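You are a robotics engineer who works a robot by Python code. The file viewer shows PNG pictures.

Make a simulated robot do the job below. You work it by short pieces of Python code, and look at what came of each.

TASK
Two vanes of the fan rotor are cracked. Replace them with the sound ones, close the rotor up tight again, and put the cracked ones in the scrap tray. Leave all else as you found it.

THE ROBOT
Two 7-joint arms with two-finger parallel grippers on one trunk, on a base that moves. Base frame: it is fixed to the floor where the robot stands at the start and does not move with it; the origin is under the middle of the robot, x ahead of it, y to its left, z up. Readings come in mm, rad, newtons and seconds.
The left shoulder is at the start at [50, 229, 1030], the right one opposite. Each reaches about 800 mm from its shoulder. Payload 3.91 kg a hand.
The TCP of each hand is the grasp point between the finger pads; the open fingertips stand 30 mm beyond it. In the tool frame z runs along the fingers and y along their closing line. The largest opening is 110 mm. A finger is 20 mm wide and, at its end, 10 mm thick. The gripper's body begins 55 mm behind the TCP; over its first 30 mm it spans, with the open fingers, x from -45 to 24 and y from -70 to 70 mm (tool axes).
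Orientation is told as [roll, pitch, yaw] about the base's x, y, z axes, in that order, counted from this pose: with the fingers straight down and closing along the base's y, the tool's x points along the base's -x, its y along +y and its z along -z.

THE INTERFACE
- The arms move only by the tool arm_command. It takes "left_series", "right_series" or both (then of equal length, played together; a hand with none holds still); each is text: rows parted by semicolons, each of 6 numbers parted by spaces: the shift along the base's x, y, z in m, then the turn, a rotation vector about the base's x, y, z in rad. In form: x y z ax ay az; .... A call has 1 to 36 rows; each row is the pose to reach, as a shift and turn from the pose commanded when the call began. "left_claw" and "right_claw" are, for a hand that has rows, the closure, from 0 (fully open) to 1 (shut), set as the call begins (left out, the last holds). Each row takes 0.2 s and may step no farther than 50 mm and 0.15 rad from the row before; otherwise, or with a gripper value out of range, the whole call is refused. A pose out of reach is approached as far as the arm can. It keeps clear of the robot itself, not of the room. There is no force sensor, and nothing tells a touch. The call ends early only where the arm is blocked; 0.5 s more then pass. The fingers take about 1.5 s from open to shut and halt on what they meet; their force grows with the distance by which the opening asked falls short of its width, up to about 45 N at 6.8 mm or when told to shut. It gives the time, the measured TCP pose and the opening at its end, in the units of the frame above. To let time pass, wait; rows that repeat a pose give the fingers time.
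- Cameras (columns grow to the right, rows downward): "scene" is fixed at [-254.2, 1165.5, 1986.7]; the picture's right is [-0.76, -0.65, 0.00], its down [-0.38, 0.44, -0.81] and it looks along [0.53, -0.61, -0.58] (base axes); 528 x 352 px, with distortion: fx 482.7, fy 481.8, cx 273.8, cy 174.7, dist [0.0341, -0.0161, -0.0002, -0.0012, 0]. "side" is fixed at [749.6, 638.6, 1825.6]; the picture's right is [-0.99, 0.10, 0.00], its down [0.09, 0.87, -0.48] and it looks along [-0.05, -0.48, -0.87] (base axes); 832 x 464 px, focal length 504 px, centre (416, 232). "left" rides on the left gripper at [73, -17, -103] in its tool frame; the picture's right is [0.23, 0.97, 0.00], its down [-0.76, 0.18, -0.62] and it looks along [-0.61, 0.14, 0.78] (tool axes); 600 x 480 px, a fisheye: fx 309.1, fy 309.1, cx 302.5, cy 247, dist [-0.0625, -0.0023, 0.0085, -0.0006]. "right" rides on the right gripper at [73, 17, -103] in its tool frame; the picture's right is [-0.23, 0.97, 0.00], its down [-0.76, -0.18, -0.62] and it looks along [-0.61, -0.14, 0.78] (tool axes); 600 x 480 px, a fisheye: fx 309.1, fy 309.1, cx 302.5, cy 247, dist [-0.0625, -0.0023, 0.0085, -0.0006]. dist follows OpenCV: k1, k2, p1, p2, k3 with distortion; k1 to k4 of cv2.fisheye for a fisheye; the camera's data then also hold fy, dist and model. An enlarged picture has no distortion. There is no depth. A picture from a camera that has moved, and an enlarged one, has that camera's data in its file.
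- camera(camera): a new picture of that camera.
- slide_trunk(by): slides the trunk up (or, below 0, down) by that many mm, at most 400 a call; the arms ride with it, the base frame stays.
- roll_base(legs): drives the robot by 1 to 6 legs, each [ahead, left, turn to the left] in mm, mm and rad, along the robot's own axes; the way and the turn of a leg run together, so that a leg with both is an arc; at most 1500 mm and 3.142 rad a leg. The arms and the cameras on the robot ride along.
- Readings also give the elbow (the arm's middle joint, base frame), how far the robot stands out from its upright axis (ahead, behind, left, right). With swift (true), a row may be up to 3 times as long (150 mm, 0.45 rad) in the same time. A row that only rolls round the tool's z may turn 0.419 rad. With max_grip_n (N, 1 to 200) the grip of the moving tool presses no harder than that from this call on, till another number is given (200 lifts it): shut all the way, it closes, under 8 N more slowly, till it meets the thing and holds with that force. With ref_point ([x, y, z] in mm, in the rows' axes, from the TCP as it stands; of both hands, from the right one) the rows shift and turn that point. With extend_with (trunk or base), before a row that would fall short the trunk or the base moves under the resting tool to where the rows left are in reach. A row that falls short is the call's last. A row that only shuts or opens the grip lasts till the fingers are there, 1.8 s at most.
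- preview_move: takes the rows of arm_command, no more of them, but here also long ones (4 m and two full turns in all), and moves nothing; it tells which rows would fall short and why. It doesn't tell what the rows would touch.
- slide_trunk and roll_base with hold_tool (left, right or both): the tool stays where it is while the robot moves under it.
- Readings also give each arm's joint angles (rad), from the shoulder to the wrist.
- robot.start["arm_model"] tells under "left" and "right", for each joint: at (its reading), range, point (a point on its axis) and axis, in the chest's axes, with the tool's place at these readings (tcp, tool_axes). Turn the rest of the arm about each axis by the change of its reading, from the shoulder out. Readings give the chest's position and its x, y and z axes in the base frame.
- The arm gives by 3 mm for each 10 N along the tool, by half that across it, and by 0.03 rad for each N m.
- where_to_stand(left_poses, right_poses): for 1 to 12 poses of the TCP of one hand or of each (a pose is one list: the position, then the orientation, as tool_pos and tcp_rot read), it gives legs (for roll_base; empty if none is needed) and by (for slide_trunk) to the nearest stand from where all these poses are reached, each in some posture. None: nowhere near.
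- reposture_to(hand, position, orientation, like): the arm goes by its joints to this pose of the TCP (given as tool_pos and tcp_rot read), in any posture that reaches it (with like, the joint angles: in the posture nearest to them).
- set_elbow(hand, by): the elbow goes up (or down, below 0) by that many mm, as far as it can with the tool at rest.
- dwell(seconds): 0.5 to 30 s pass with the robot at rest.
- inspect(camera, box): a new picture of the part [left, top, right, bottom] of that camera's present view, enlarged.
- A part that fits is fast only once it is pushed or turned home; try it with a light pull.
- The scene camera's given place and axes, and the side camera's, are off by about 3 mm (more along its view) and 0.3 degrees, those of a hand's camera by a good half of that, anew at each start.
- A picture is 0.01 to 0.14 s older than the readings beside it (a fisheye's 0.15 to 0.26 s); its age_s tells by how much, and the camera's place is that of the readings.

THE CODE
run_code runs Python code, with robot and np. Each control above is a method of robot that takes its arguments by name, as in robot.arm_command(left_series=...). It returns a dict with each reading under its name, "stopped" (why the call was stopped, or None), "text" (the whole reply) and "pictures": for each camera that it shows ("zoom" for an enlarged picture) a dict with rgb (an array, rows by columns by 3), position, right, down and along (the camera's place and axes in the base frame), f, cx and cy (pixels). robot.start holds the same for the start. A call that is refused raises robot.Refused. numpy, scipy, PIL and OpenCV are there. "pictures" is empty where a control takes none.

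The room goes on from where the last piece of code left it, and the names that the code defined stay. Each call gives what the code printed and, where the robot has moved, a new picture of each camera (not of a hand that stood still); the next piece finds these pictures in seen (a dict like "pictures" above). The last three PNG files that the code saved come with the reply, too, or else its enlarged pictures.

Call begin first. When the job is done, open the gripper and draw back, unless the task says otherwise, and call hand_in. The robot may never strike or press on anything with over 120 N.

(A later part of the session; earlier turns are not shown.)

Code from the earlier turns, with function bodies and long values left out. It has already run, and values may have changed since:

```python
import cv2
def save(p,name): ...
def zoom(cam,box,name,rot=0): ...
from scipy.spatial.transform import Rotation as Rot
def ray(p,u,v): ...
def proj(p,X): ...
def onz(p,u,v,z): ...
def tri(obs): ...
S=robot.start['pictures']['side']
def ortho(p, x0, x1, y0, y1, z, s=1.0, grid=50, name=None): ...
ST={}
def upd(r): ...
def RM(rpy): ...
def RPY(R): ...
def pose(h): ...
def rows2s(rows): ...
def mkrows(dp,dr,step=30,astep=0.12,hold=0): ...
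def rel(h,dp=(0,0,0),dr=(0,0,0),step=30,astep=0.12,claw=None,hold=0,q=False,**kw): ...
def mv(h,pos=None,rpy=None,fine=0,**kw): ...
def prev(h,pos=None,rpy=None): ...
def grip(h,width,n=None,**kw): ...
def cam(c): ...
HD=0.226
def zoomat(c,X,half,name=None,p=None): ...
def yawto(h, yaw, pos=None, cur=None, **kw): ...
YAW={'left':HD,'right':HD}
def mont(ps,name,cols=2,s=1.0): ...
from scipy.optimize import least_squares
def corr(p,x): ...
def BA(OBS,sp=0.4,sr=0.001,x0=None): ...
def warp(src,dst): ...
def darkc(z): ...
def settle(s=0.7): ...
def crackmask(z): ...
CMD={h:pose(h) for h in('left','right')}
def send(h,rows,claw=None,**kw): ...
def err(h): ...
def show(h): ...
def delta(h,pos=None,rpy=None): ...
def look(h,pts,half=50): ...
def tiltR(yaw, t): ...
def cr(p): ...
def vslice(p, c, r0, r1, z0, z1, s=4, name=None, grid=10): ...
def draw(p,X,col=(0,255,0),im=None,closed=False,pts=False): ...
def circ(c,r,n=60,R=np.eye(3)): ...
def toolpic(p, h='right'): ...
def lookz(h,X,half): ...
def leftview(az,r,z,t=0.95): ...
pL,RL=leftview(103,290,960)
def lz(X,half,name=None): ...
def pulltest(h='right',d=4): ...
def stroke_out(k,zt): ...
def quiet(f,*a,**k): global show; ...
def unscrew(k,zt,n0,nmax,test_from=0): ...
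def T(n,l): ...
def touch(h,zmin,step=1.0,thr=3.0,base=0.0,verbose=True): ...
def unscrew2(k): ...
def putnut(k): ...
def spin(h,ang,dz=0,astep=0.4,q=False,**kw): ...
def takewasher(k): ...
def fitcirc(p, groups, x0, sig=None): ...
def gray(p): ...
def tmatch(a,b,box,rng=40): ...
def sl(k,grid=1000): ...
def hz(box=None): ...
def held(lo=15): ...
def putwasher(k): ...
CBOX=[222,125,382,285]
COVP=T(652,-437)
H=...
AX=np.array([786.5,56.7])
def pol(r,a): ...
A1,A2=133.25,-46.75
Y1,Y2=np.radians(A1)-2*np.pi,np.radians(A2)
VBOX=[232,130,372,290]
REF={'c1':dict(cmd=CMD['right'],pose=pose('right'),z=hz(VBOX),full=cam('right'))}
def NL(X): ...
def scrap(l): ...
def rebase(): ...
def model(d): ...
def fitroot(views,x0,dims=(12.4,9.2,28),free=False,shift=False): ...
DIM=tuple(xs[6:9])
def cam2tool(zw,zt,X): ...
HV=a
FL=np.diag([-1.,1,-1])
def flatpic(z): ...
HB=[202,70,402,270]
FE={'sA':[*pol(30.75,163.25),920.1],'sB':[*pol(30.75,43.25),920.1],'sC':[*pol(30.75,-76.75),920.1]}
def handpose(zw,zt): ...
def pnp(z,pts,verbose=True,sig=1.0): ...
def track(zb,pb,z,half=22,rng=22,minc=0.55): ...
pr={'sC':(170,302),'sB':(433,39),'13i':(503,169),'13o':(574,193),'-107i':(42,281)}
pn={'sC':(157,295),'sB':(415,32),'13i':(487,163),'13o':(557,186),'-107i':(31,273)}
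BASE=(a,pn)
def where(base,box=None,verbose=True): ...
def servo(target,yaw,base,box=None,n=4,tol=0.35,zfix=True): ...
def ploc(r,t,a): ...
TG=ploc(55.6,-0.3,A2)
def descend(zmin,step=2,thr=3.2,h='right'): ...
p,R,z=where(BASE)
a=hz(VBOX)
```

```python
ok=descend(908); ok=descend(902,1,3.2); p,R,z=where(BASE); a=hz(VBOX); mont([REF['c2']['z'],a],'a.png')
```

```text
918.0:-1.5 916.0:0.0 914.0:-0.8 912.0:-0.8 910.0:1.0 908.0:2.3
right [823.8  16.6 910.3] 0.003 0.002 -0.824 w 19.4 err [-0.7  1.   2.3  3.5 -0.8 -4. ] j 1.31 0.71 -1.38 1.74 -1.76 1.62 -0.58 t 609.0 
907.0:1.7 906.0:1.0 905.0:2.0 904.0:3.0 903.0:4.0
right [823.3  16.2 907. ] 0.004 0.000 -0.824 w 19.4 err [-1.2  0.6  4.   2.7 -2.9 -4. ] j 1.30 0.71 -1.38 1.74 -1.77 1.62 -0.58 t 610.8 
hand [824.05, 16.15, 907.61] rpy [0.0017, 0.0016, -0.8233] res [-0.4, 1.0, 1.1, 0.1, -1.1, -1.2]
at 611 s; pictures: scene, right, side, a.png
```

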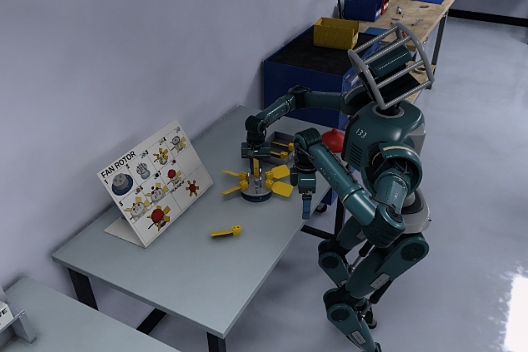

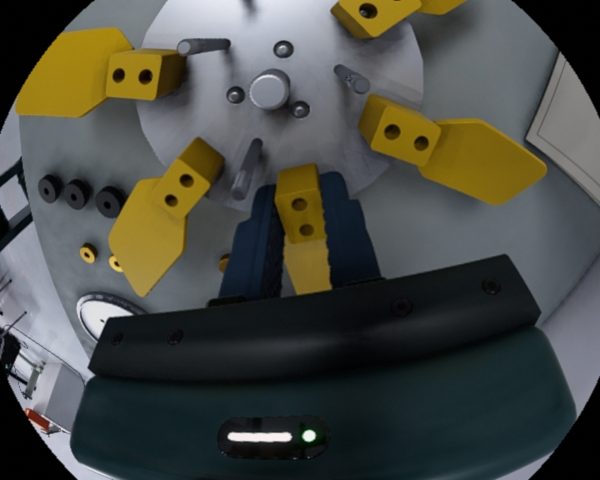

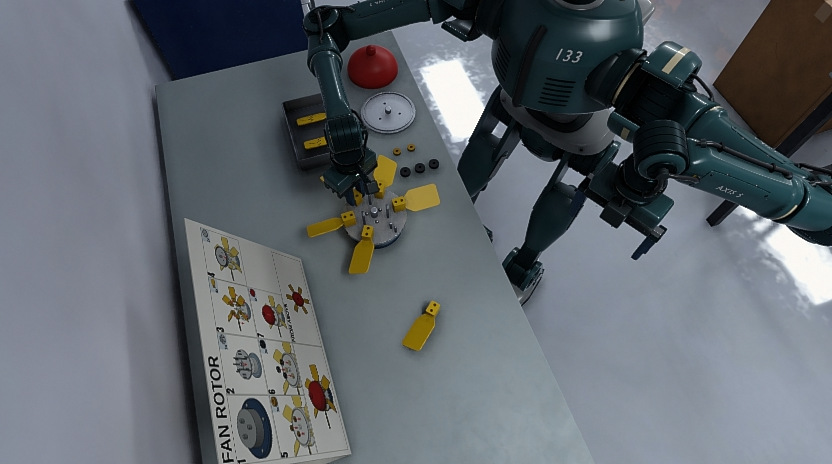

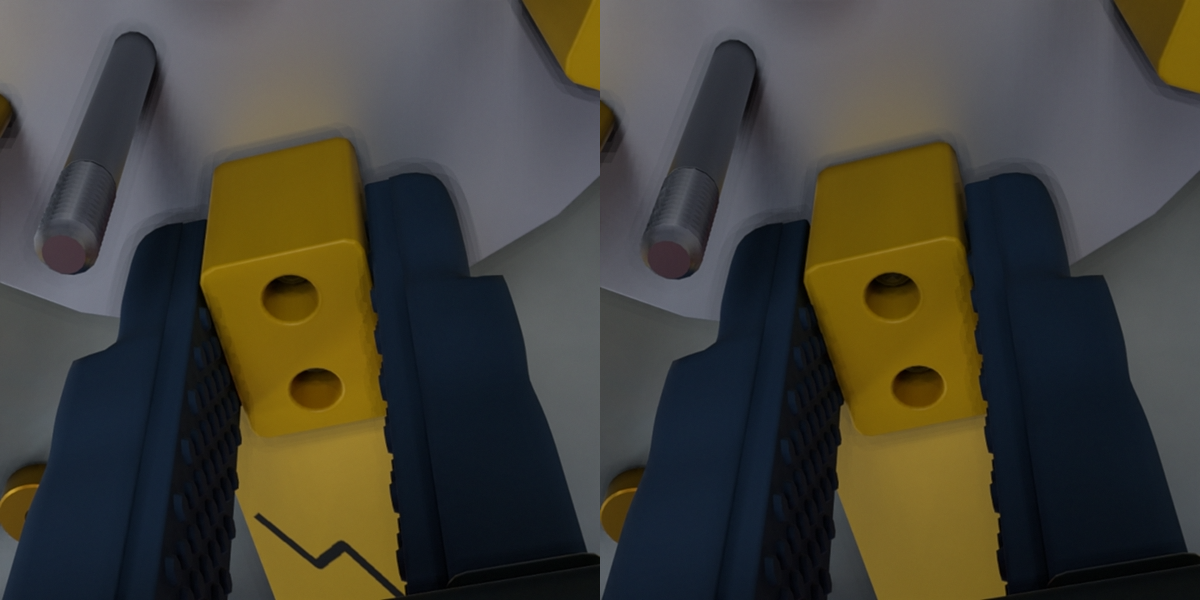

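```python
rel('right',[0,0,2.5],q=True); grip('right',32); rel('right',[0,0,30],step=6,q=True); settle()
p,R,z=where(BASE); save(z,'a.png')
mv('right',[800,20,1010],q=True)
r=upd(robot.roll_base(legs=[[0,0,-0.5],[-45,0,0],[0,270,0]],hold_tool='right')); print(r['text']); rebase()
```

```text
right [823.2  16.2 907. ] 0.003 0.000 -0.824 w 31.5 err [-1.3  0.6  1.5  2.  -2.2 -4. ] j 1.30 0.71 -1.38 1.74 -1.77 1.62 -0.58 t 612.4 
hand [822.96, 15.12, 935.53] rpy [0.0042, 0.0025, -0.824] res [-1.6, 1.6, 0.2, -0.3, -0.1, 0.3, 1.6, -1.9]
time_s: 627.4
left_tool_pos: [484.3, 451.7, 1121.4]
left_tcp_rot: [0.001, -0.001, 0.251]
left_grip_width: 110.0
left_joint angles: [2.072, 1.269, -1.513, 2.168, 2.011, -1.92, 0.983]
left_elbow: [265.1, 622.1, 1201.7]
right_tool_pos: [797.8, 22.0, 1009.5]
right_tcp_rot: [0.004, -0.002, -0.821]
right_grip_width: 31.5
right_joint angles: [1.553, 0.667, -1.375, 1.524, -1.595, 1.754, -1.216]
right_elbow: [645.1, -233.0, 1144.3]
trunk travel left (down, up): [-367.0, 136.0]
robot x, y, heading: [250.1, 85.8, 0.245]
stands out: [576.0, 295.0, 582.0, 473.0]
chest position: [250.3, 83.4, 1146.8]
chest axes: [[0.9691, 0.2469, 0.0], [-0.2469, 0.9691, -0.0005], [-0.0001, 0.0004, 1.0]]
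at 628 s; pictures: scene, right, left, side, a.png
```

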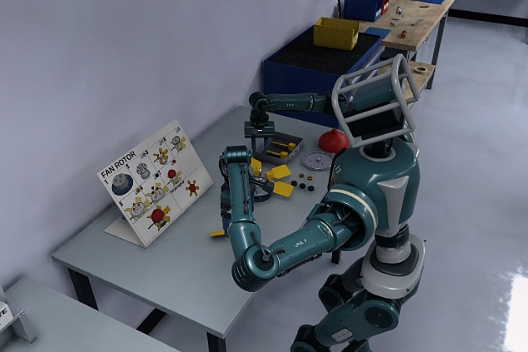

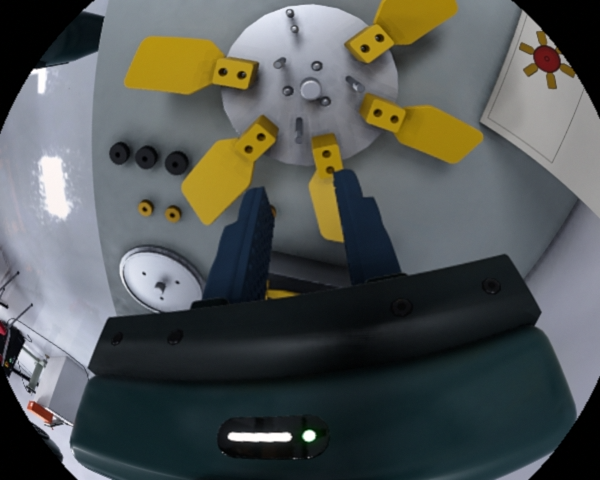

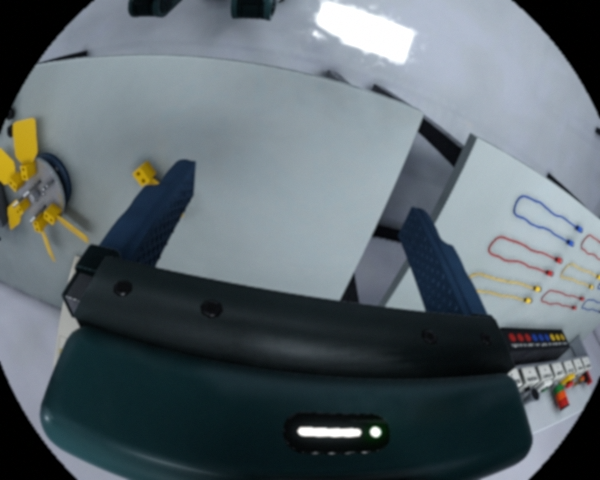

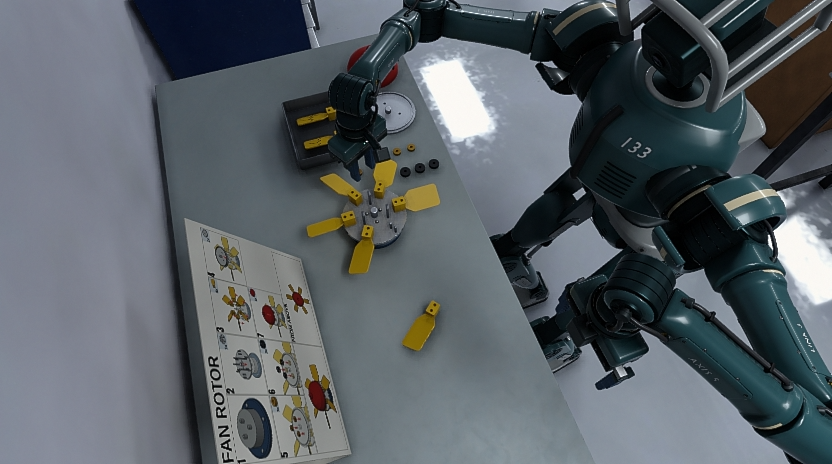

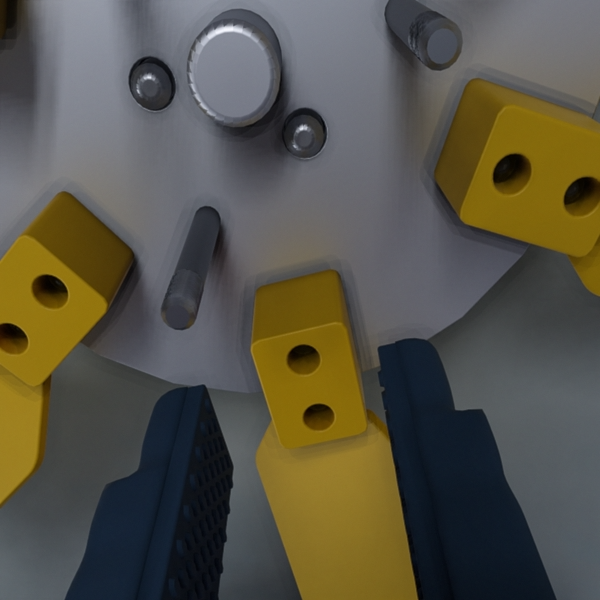

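```python
g=onz(S,433,307,849)[:2]+np.array([4,-2]); print(g)
ya=np.radians(47)
prev('right',[*g,890],[0,0,ya])
mv('right',[g[0]+20,g[1]-60,1000],[0,0,0.0],q=True,claw=1-60/110); YAW['right']=0.0
yawto('right',ya,[*g,950],q=True); mv('right',[*g,892],step=12); s1=lookz('right',[*g,838],45); save(s1['z'],'a.png')
```

```text
[680.8 276.6]
every row is in reach
right [681.6 275.9 891.7] -0.006 0.001 0.815 w 59.5 err [ 0.8 -0.7 -0.3 -4.8 -3.7 -5.3] j 1.41 -0.03 -1.57 1.23 -1.73 1.53 -2.44 t 633.3
at 634 s; pictures: scene, right, side, a.png
```

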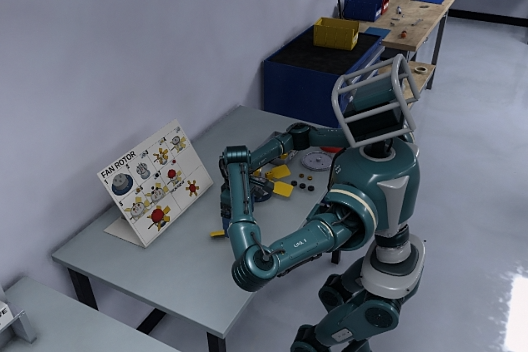

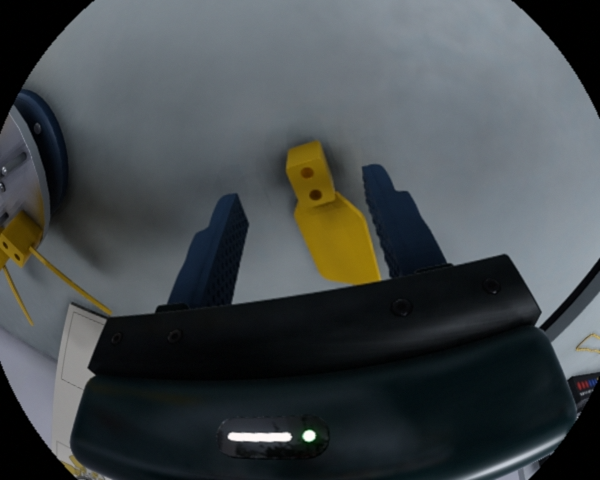

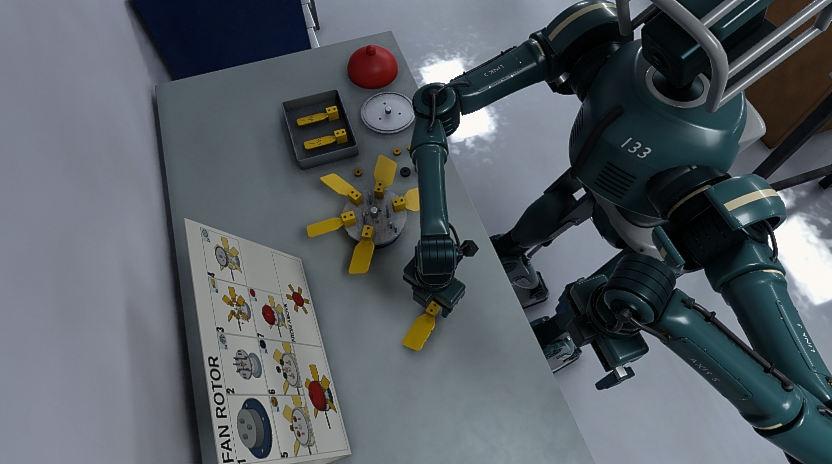

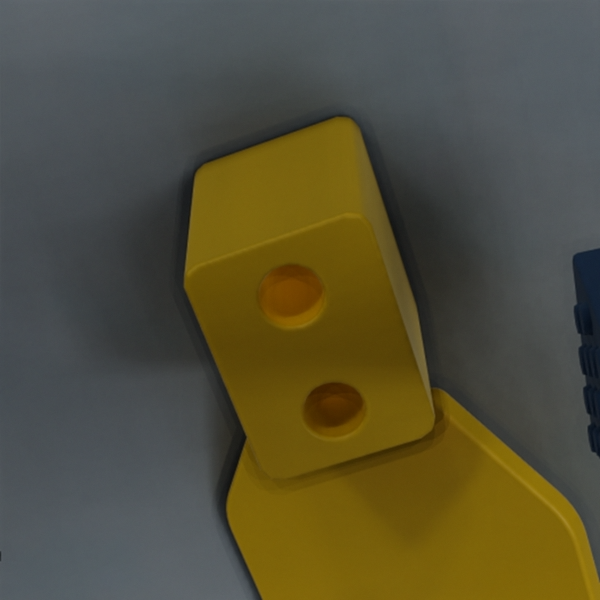

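```python
P_s={'hi':(292,297),'ho':(335,410),'tir':(187,273),'til':(364,215),'tol':(432,428),'tor':(274,476),'bir':(199,168),'bil':(350,118)}
xs=fitroot([(cr(s1['z']),P_s)],[*g,849,0,0,ya],dims=DIM)
xt=fitroot([(flatpic(s1['z']),P_s)],[0,0,-43,0,0,0],dims=DIM)
p,R=CMD['right']; d=R@FL@(xt[:3]-np.array([1,0.2,-10.5])); print(d)
ya2=YAW['right']+xt[5]
mv('right',p+[d[0],d[1],0],[0.003,0.002,ya2],claw=1-32/110); YAW['right']=ya2
rel('right',[0,0,d[2]],step=6); settle(); a=hz(VBOX)
mont([REF['c2']['z'],a],'a.png')
```

```text
pos [680.66, 278.48, 848.85] deg [-0.13, 0.23, 53.19] rest [] rms 0.66 sd [0.34, 0.25, 0.83] [0.45, 0.45, 0.39]
pos [1.79, 4.74, -42.5] deg [0.25, 0.23, 6.56] rest [] rms 0.66 sd [0.41, 0.09, 0.83] [0.45, 0.45, 0.39]
[ -2.8   3.7 -32. ]
right [678.9 278.8 892.3] -0.001 0.000 0.934 w 40.0 err [ 0.9 -1.5  0.3 -0.8 -4.4 -0.7] j 1.42 -0.04 -1.57 1.23 -1.72 1.52 -2.55 t 635.2 
right [678.5 280.6 860.7] -0.001 0.001 0.935 w 31.9 err [ 0.5  0.3  0.7 -1.6 -3.8  0.3] j 1.37 -0.05 -1.61 1.19 -1.75 1.47 -2.57 t 637.0
at 638 s; pictures: scene, right, side, a.png
```

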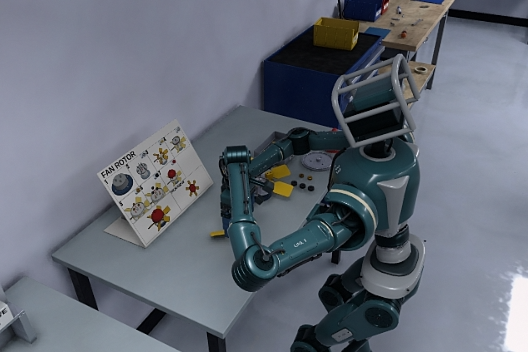

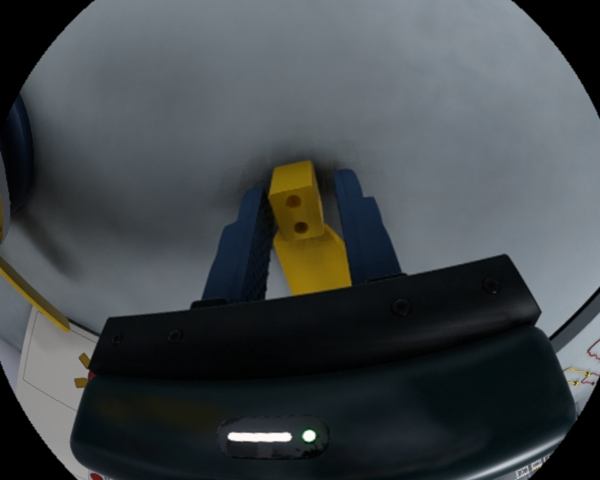

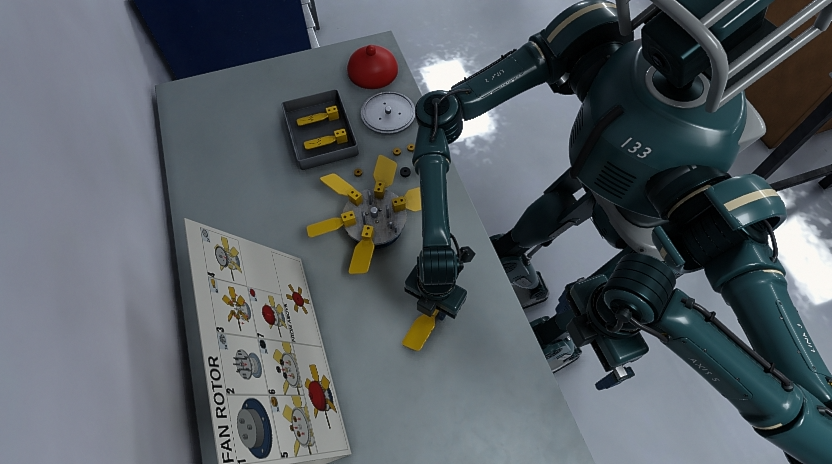

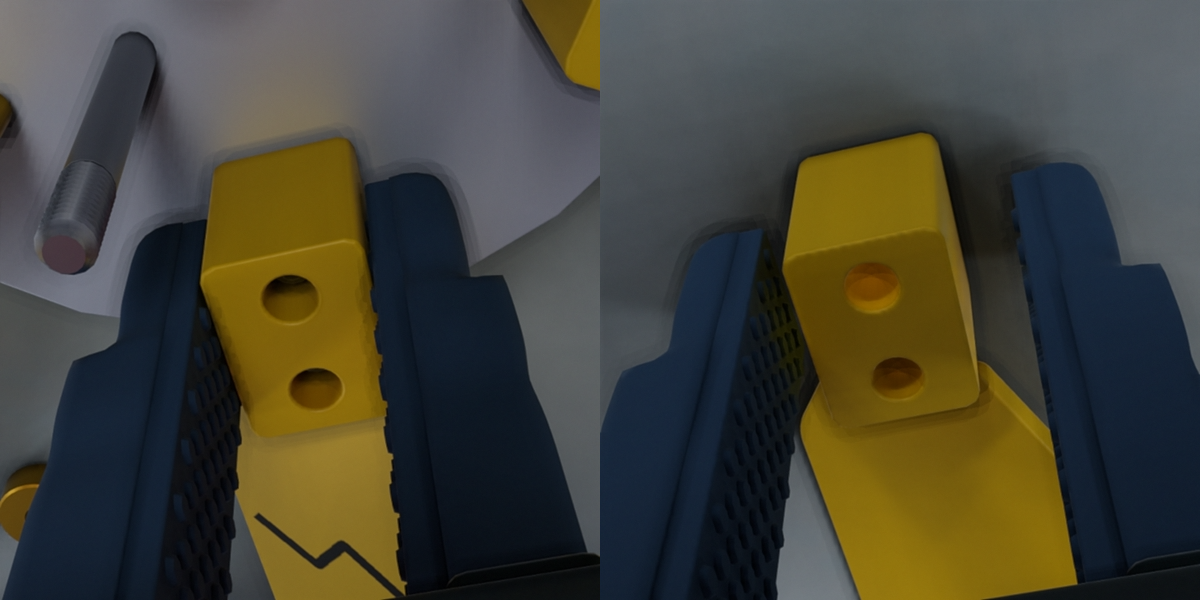

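```python
R=CMD['right'][1]; rel('right',R@np.array([1.0,-1.7,0.7]),q=True); grip('right',0,n=25); settle()
rel('right',[0,0,15],step=3,q=True); rel('right',[0,0,110],step=14); held(); settle(); HV=hz(VBOX)
yawto('right',Y1,[*pol(56,A1),985],step=10,astep=0.1); held()
mv('right',[*pol(56,A1),940],step=8); settle()
a=hz(HB); HV2=hz(VBOX); mont([REF['c1']['z30'],a,HV,HV2],'a.png')
```

```text
right [679.6 278.1 860.3] -0.001 0.001 0.935 w 19.4 err [ 0.8 -0.4  1.  -1.6 -3.8  0.3] j 1.37 -0.04 -1.61 1.20 -1.75 1.47 -2.57 t 639.2 
right [679.8 278.2 984. ] -0.001 0.000 0.935 w 19.4 err [ 1.  -0.3 -0.3 -0.8 -4.4  0.3] j 1.57 -0.03 -1.48 1.25 -1.60 1.66 -2.54 t 643.3 
right [748.   97.5 985.8] -0.001 0.000 2.325 w 19.4 err [-0.1  0.   0.8  0.7 -0.7 -0.6] j 1.44 0.50 -1.32 1.61 -1.68 1.76 2.15 t 654.8 
right [748.   99.3 940.3] 0.001 0.000 2.327 w 19.4 err [-0.1  1.8  0.3 -0.7  0.7  1.4] j 1.37 0.50 -1.36 1.61 -1.75 1.69 2.14 t 656.4
at 657 s; pictures: scene, right, side, a.png
```

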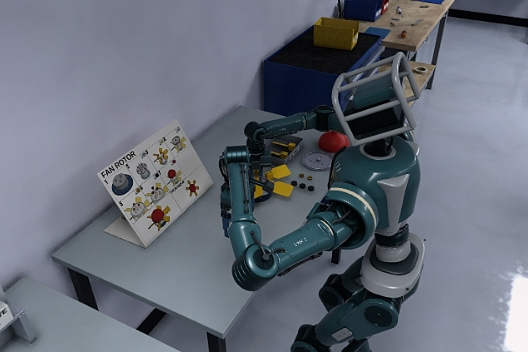

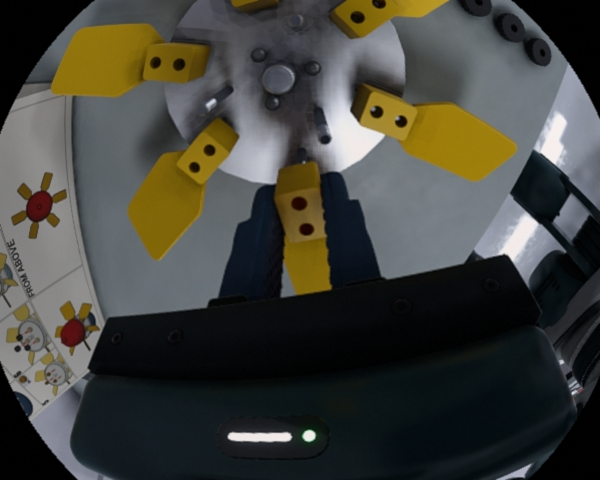

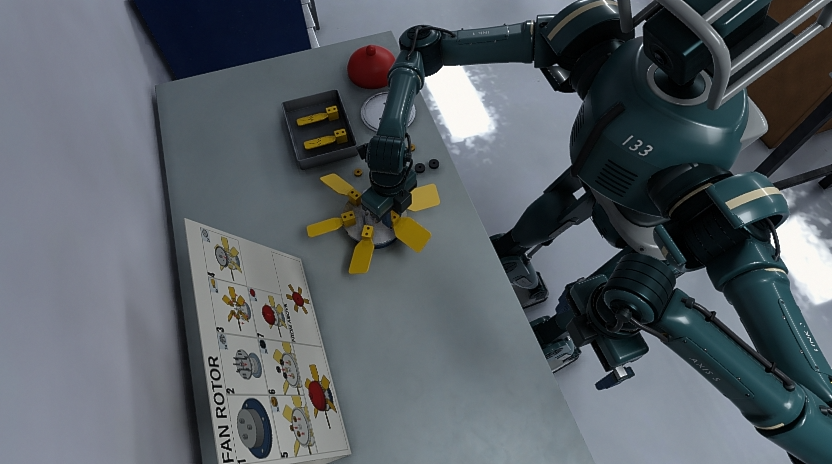

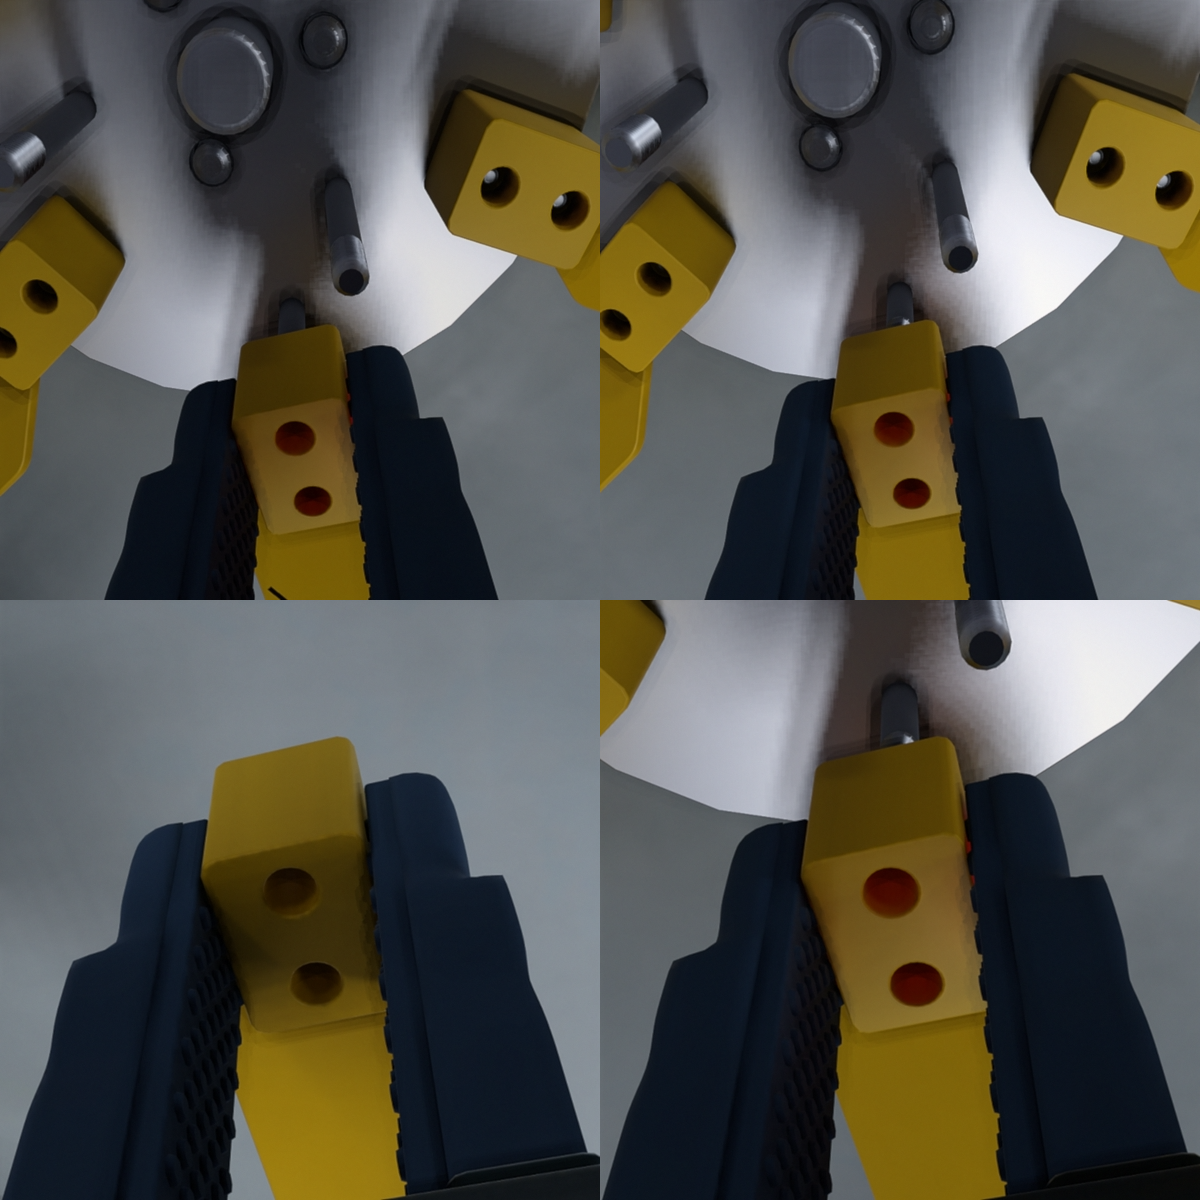

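```python
P_h={'hi':(291,293),'ho':(317,384),'tir':(203,266),'til':(360,235),'tor':(259,431),'bir':(218,165),'bil':(348,137)}
xh=fitroot([(flatpic(HV2),P_h)],[1,0,-10,0,0,0],dims=DIM)
bot=xh[:3]+Rot.from_euler('xyz',xh[3:6]).apply([0,0,-28.56]); print(bot)
pn={'sA':(360,259),'sB':(21,152),'-167i':(504,166),'-167o':(574,188),'73i':(54,279),'73o':(15,324)}
pnp(a,pn); BASE1=(a,pn)
pnp(REF['c1']['z'],{'sA':(402,189)}); print(pol(56,A1))
TG=ploc(57-bot[0]-0.2,-bot[1],A1); print(TG)
p,R,z=servo([*TG,932.5],Y1,BASE1)
CMD['right']=(p,CMD['right'][1]); save(z,'a.png'); show('right')
```

```text
pos [0.41, 0.34, -10.58] deg [-0.25, 0.17, -0.05] rest [] rms 0.59 sd [0.51, 0.14, 0.84] [0.54, 0.55, 0.5]
[  0.3   0.2 -39.1]
hand [749.39, 98.19, 940.68] rpy [0.0026, -0.0003, 2.3235] res [0.8, -1.1, -1.0, 0.9, -0.0, 0.2, -0.3, 2.2, 1.1, -2.3, -0.7, -0.2]
hand [748.34, 97.89, 904.14] rpy [-0.0002, 0.0014, 2.3252] res [0.0, 0.0]
[748.1  97.5]
[748.  98.]
hand [749.33, 98.18, 940.31] rpy [0.0024, -0.0007, 2.3228] res [0.2, -0.7, -0.1, 0.1, -0.1, 2.1, -0.3, -1.8]
hand [747.77, 96.71, 932.1] rpy [0.001, 0.0008, 2.3212] res [0.0, -0.7, -0.1, 0.0, 0.2, 2.1, -0.1, -1.6]
hand [747.91, 98.21, 932.08] rpy [0.0013, 0.0008, 2.3224] res [0.1, -0.7, 0.0, 0.1, 0.2, 2.2, -0.6, -1.7]
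off [0.06, -0.23, 0.42]
right [746.8  98.2 932.6] 0.001 0.000 2.327 w 19.4 err [-1.1 -0.   0.5 -0.7  0.7 -3.1] j 1.35 0.51 -1.36 1.61 -1.76 1.68 2.14 t 660.1
at 660 s; pictures: scene, right, side, a.png
```

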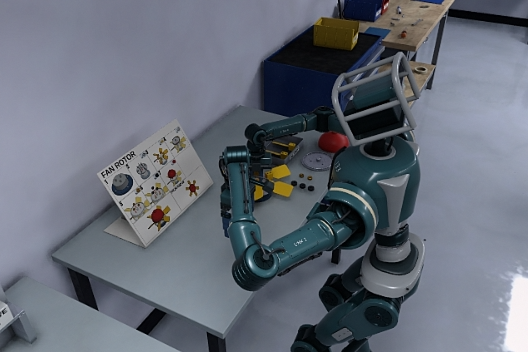

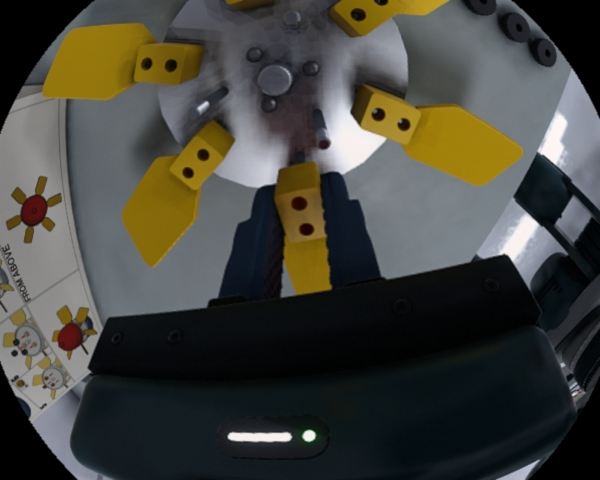

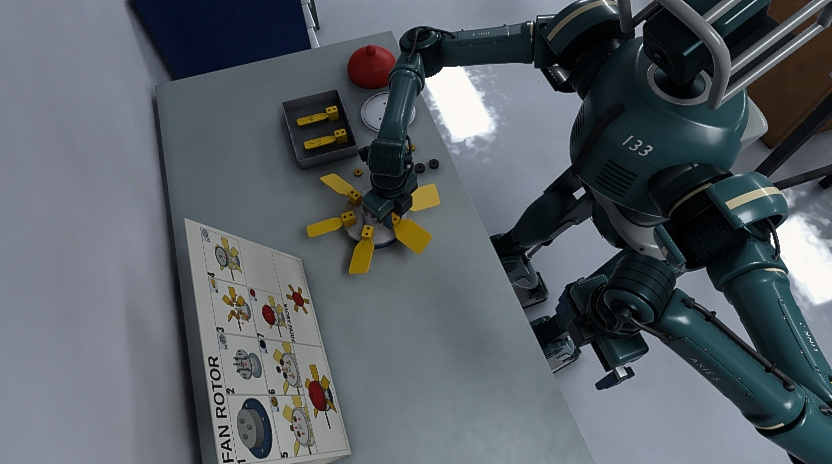

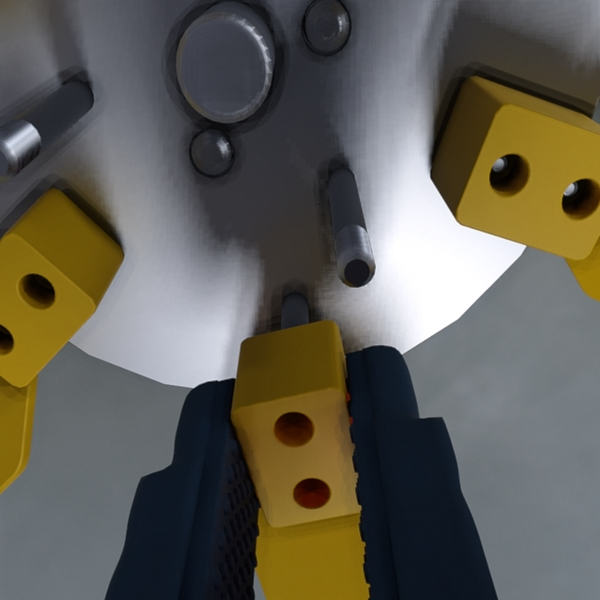

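```python
ok=descend(908)
if ok: descend(901,1,3.4)
p,R,z=where(BASE1); a=hz(VBOX); mont([REF['c1']['z'],a],'a.png')
```

```text
930.1:0.8 928.1:1.1 926.1:1.6 924.1:1.5 922.1:2.2 920.1:1.7 918.1:1.2 916.1:2.3 914.1:2.9 912.1:1.2 910.1:0.1 908.1:1.3 908.0:1.4
right [747.8  97.7 909.4] 0.001 0.000 2.327 w 19.4 err [-0.1 -0.5  1.4 -0.7  0.7 -3.1] j 1.32 0.50 -1.39 1.60 -1.79 1.63 2.13 t 666.7 
907.0:0.1 906.0:0.8 905.0:1.6 904.0:1.8 903.0:2.8 902.0:3.7
right [747.6  98.1 905.7] -0.001 -0.001 2.325 w 19.4 err [-0.3 -0.1  3.7  1.4 -0.  -5.1] j 1.31 0.51 -1.39 1.59 -1.80 1.63 2.13 t 669.5 
Traceback (most recent call last):
  File "code78", line 4, in <module>
    p,R,z=where(BASE1); a=hz(VBOX); mont([REF['c1']['z'],a],'a.png')
          ~~~~~^^^^^^^
  File "code70", line 4, in where
    if len(pts)<2: raise Exception('few features %s'%list(pts))
                   ^^^^^^^^^^^^^^^^^^^^^^^^^^^^^^^^^^^^^^^^^^^^
Exception: few features ['-167i']
at 670 s; pictures: scene, right, side, 955_zoom.png
```

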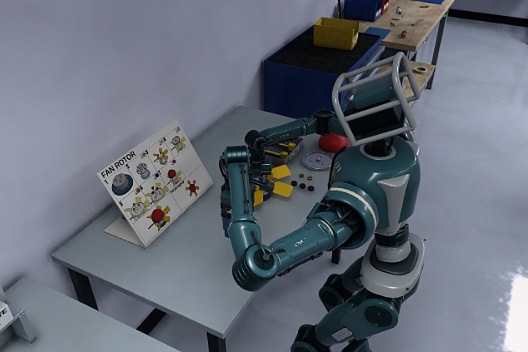

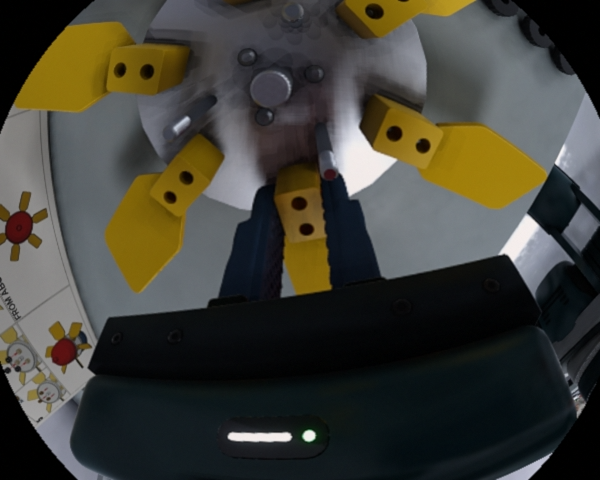

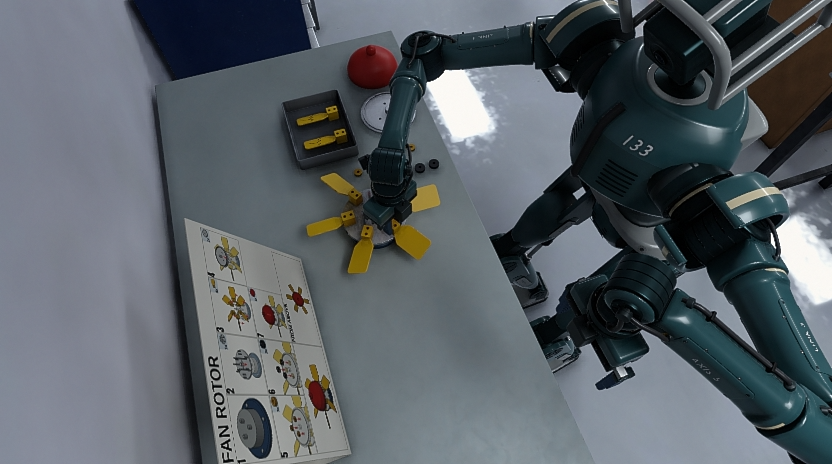

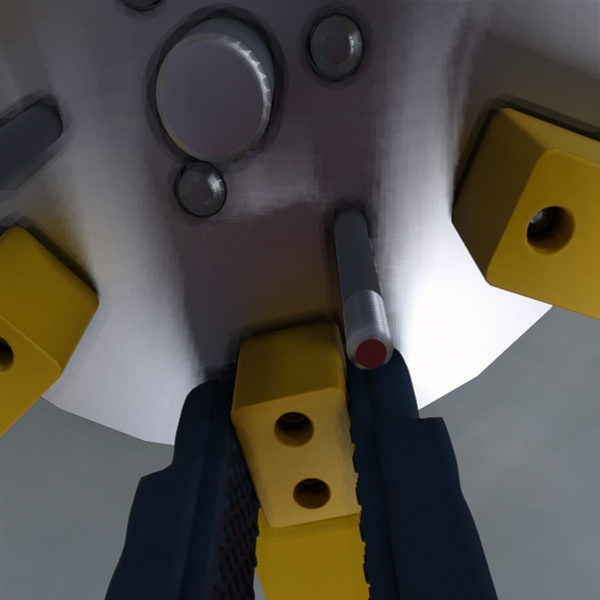

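```python
rel('right',[0,0,2.5],q=True); grip('right',32); rel('right',[0,0,30],step=6,q=True); mv('right',[775,50,1000],q=True)
yawto('right',-1.34,[786,60,1000],astep=0.14,q=True)
x,y,th=ST['robot x, y, heading']; d=np.array([277-x,-30-y]); leg=[float(d@[np.cos(th),np.sin(th)]),float(d@[-np.sin(th),np.cos(th)]),0]; print(leg)
r=upd(robot.roll_base(legs=[leg,[0,0,float(HD-th)]],hold_tool='right')); print(r['robot x, y, heading'],r['stopped']); rebase()
mv('left',pL+[-20,30,100],RL,q=True); mv('left',pL,RL,step=20)
mv('right',[786,66,975],[0,0,-1.34],claw=1-80/110); Hn=lookz('right',[*AX,890],115)
L=lz([*AX,885],65,'b.png'); mont([H[0]['z'],Hn['z']],'a.png')
```

```text
right [747.7  96.7 906. ] 0.000 0.000 2.325 w 31.5 err [-0.2 -1.5  1.5 -0.  -0.  -5.1] j 1.31 0.51 -1.39 1.59 -1.80 1.63 2.12 t 671.2 
[-1.9670727362738913, -118.7696536361465, 0]
[282.3, -34.6, 0.23] None
left [765.5 219.4 956.3] 0.003 -0.955 -1.347 w 110.0 err [-0.7 -0.6 -3.2 -4.5 -2.8 -0.6] j 1.31 0.80 -1.42 1.39 2.29 -1.06 -1.28 t 687.5 
right [787.2  65.8 974. ] -0.006 0.000 -1.343 w 80.3 err [ 1.2 -0.2 -1.  -1.4  5.8 -3. ] j 1.49 0.20 -1.40 1.28 -1.69 1.70 -0.50 t 688.4
at 689 s; pictures: scene, right, left, side, b.png, a.png
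```

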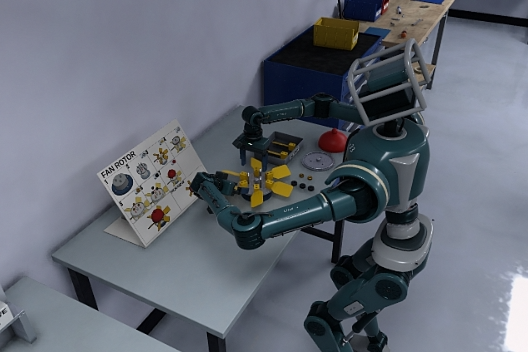

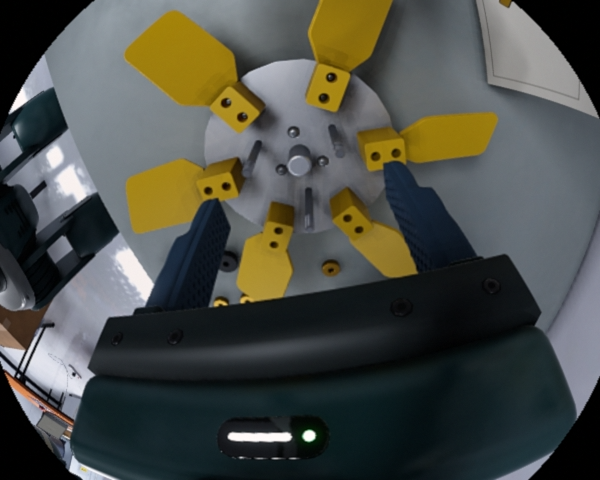

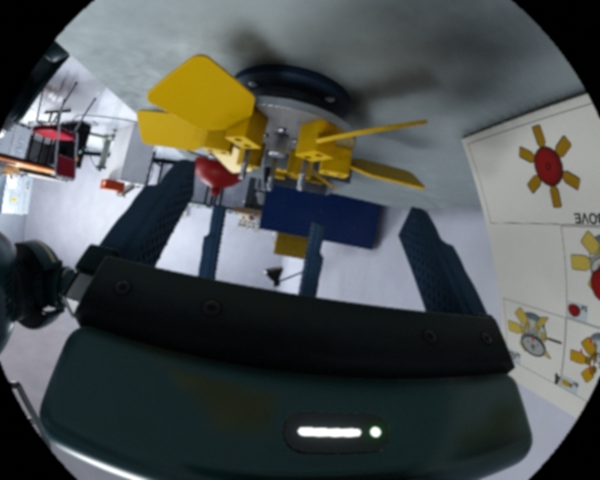

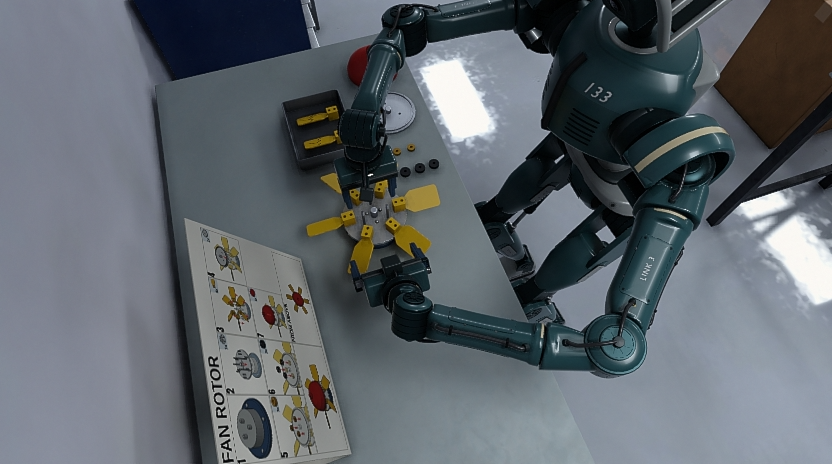

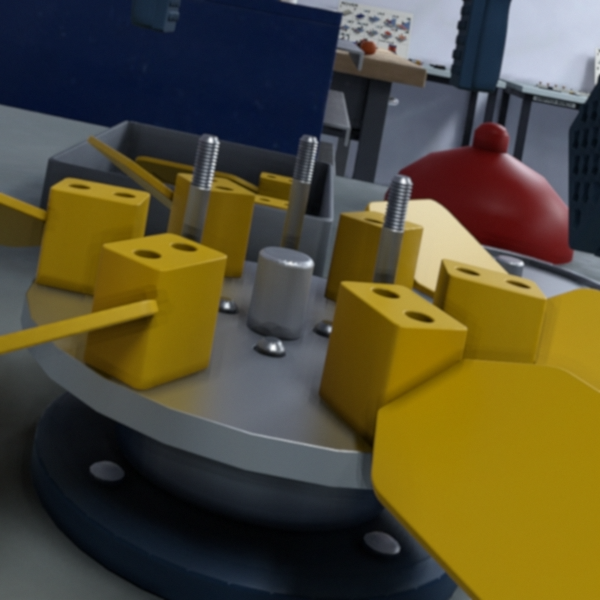

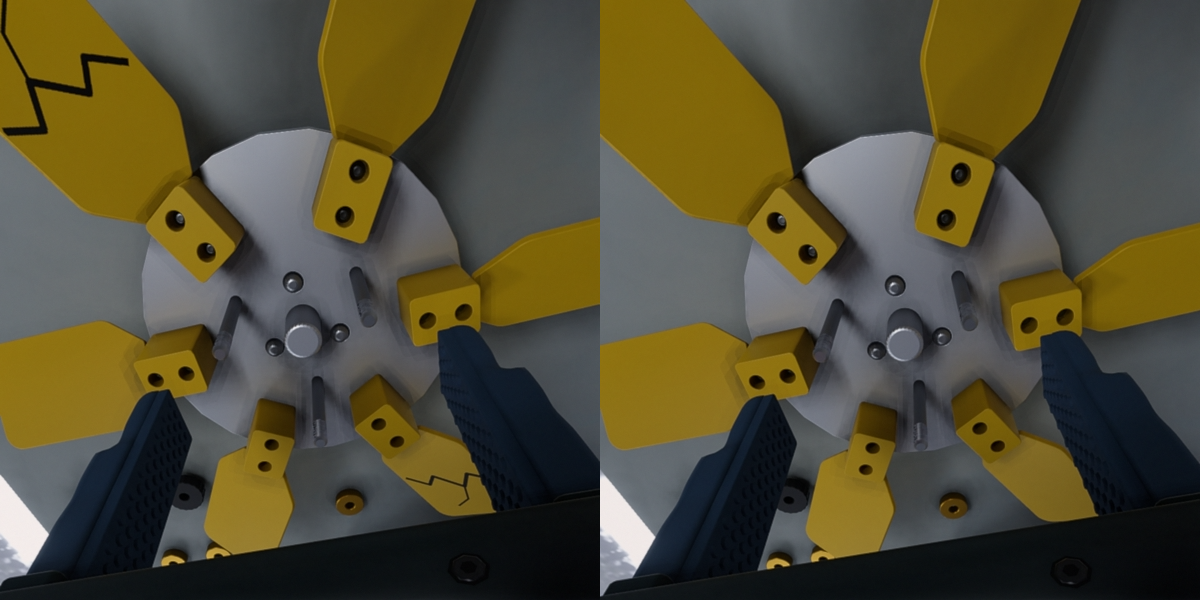

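```python
pb={'133o':(176,218),'133i':(206,251),'73o':(359,171),'73i':(344,215),'13i':(427,320),'-47i':(378,425),'-47o':(397,440),'-107i':(272,444),'-107o':(264,466),'-167i':(186,373)}
BASE2=(H[0]['z'],pb); HB2=[187,45,417,275]
mv('right',[*AX,961],[0,0,-1.34],claw=1-22/110)
p,R,z=servo([*AX,961],-1.34,BASE2,HB2,n=5,tol=0.25)
CMD['right']=(p,CMD['right'][1]); PH=(p,R); zhub=z
WB=[90,0,530,260]; zw=hz(WB); save(zw,'a.png'); print(np.asarray(zw['rgb']).shape)
fullw=cam('right')
```

```text
right [787.6  57.3 961. ] -0.004 0.000 -1.345 w 51.8 err [ 1.1  0.6  0.  -0.9  3.9 -5. ] j 1.46 0.24 -1.41 1.32 -1.70 1.68 -0.50 t 690.4 
hand [787.95, 55.18, 960.87] rpy [-0.004, 0.0031, -1.3318] res [-1.5, 2.4, 0.4, 1.1, -0.3, -1.8, 0.5, 1.1, 0.8, -1.8, -1.9, -1.3, 1.8, -0.2]
hand [786.66, 56.73, 961.0] rpy [-0.0038, 0.0025, -1.3388] res [-1.5, 2.1, 0.3, 0.8, -0.4, -1.7, 0.3, 1.0, 0.1, -1.7, 1.4, -0.8]
off [-0.16, -0.03, -0.0]
(600, 600, 3)
at 693 s; pictures: scene, right, side, a.png
```

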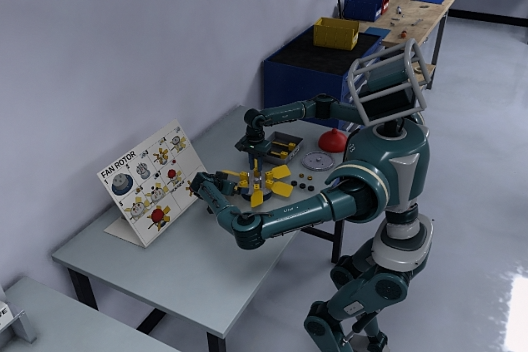

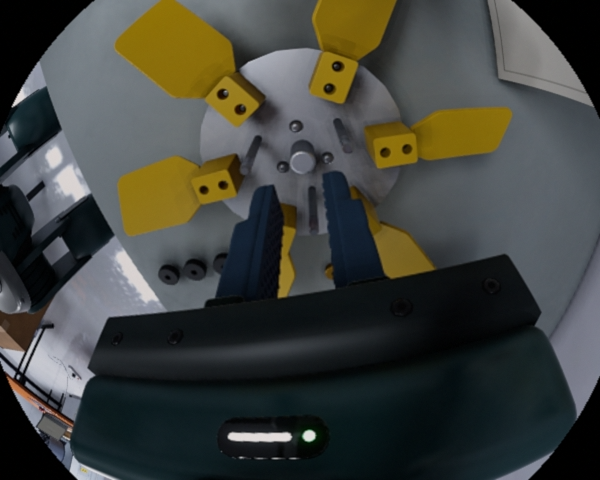

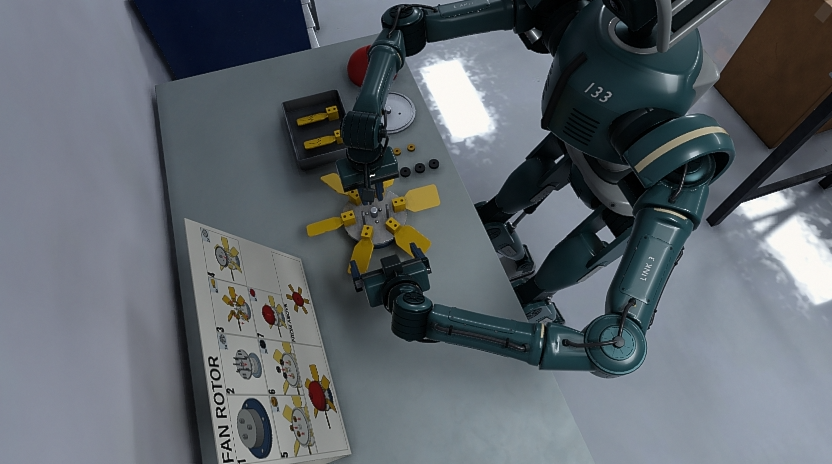

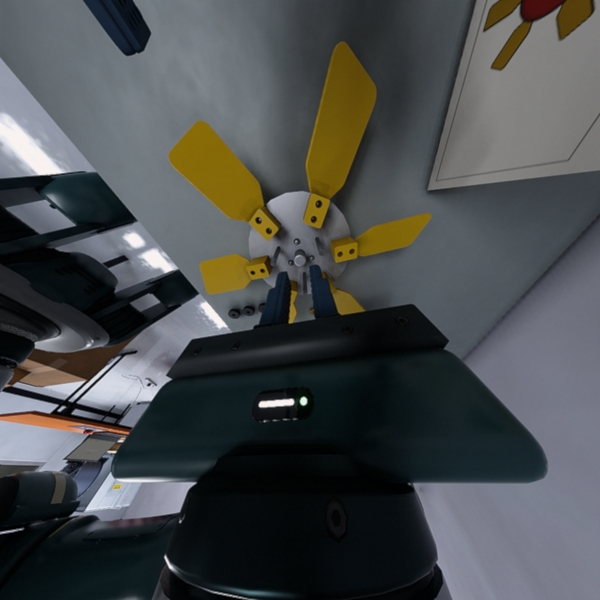

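```python
def yel(z):
    a=np.asarray(z['rgb']).astype(np.float32); return np.clip(((a[...,0]-a[...,2])/(a[...,0]+a[...,2]+10)-0.1)*3,0,1)
def setcam(z,p,R):
    t=toolpic(z); q=dict(t); q['position']=p+R@t['position']
    for k in('right','down','along'): q[k]=R@t[k]
    return q
TB=[]
for box,(u,v),zz_ in [([85,15,155,85],(117,48),870),([90,150,160,220],(120,181),893),([95,195,165,265],(127,233),870),([470,80,540,150],(509,111),893),([465,115,535,185],(497,150),870)]:
    z=hz(box); q=setcam(z,*PH); X=onz(setcam(fullw,*PH),u,v,zz_); uv=proj(q,X)[0]
    TB.append(dict(box=box,z=z,X=X,uv=uv))
mont([cv2.drawMarker(np.ascontiguousarray(np.asarray(t['z']['rgb']).astype(np.uint8)),tuple(int(a) for a in t['uv']),(0,255,0)) for t in TB],'a.png',5,0.4)
def where2(verbose=True):
    settle(0.6); obs=[]
    for t in TB:
        z=hz(t['box']); u,v=[int(round(a)) for a in t['uv']]
        d,m=tmatch(yel(t['z']),yel(z),(u-70,v-70,u+70,v+70),90)
        if m>0.8: obs.append((z,t['X'],t['uv']+d))
    p0,R0_=pose('right')
    def f(x):
        R=Rot.from_rotvec(x[3:]).as_matrix()@R0_
        return np.concatenate([x[:3]/1.0,x[3:]/0.002]+[(proj(setcam(z,p0+x[:3],R),X)[0]-uv)/1.2 for z,X,uv in obs])
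    s=least_squares(f,np.zeros(6),x_scale='jac'); p=p0+s.x[:3]; R=Rot.from_rotvec(s.x[3:]).as_matrix()@R0_
    if verbose: print('hand',p.round(2).tolist(),'rpy',RPY(R).round(4).tolist(),'res',s.fun[6:].round(1).tolist())
    return p,R
where2()
mv('right',[*AX,975],q=True); mv('right',[*COVP,975],[0,0,-1.34],q=True); mv('right',[*COVP,880],step=14); settle()
zc_=hz(CBOX); save(zc_,'b.png')
```

```text
hand [786.66, 56.68, 960.99] rpy [-0.0034, 0.0024, -1.339] res [0.1, 0.5, -0.0, 0.1, -0.1, 0.2, -0.2, -0.1, 0.4, -0.7]
right [ 731.3 -277.1  877.8] -0.005 0.003 -1.344 w 21.7 err [-2.   2.7 -2.2  1.8  5.6 -4. ] j 1.16 1.29 -1.39 2.00 -1.76 1.43 -0.85 t 698.4
at 699 s; pictures: scene, right, side, a.png, b.png
```

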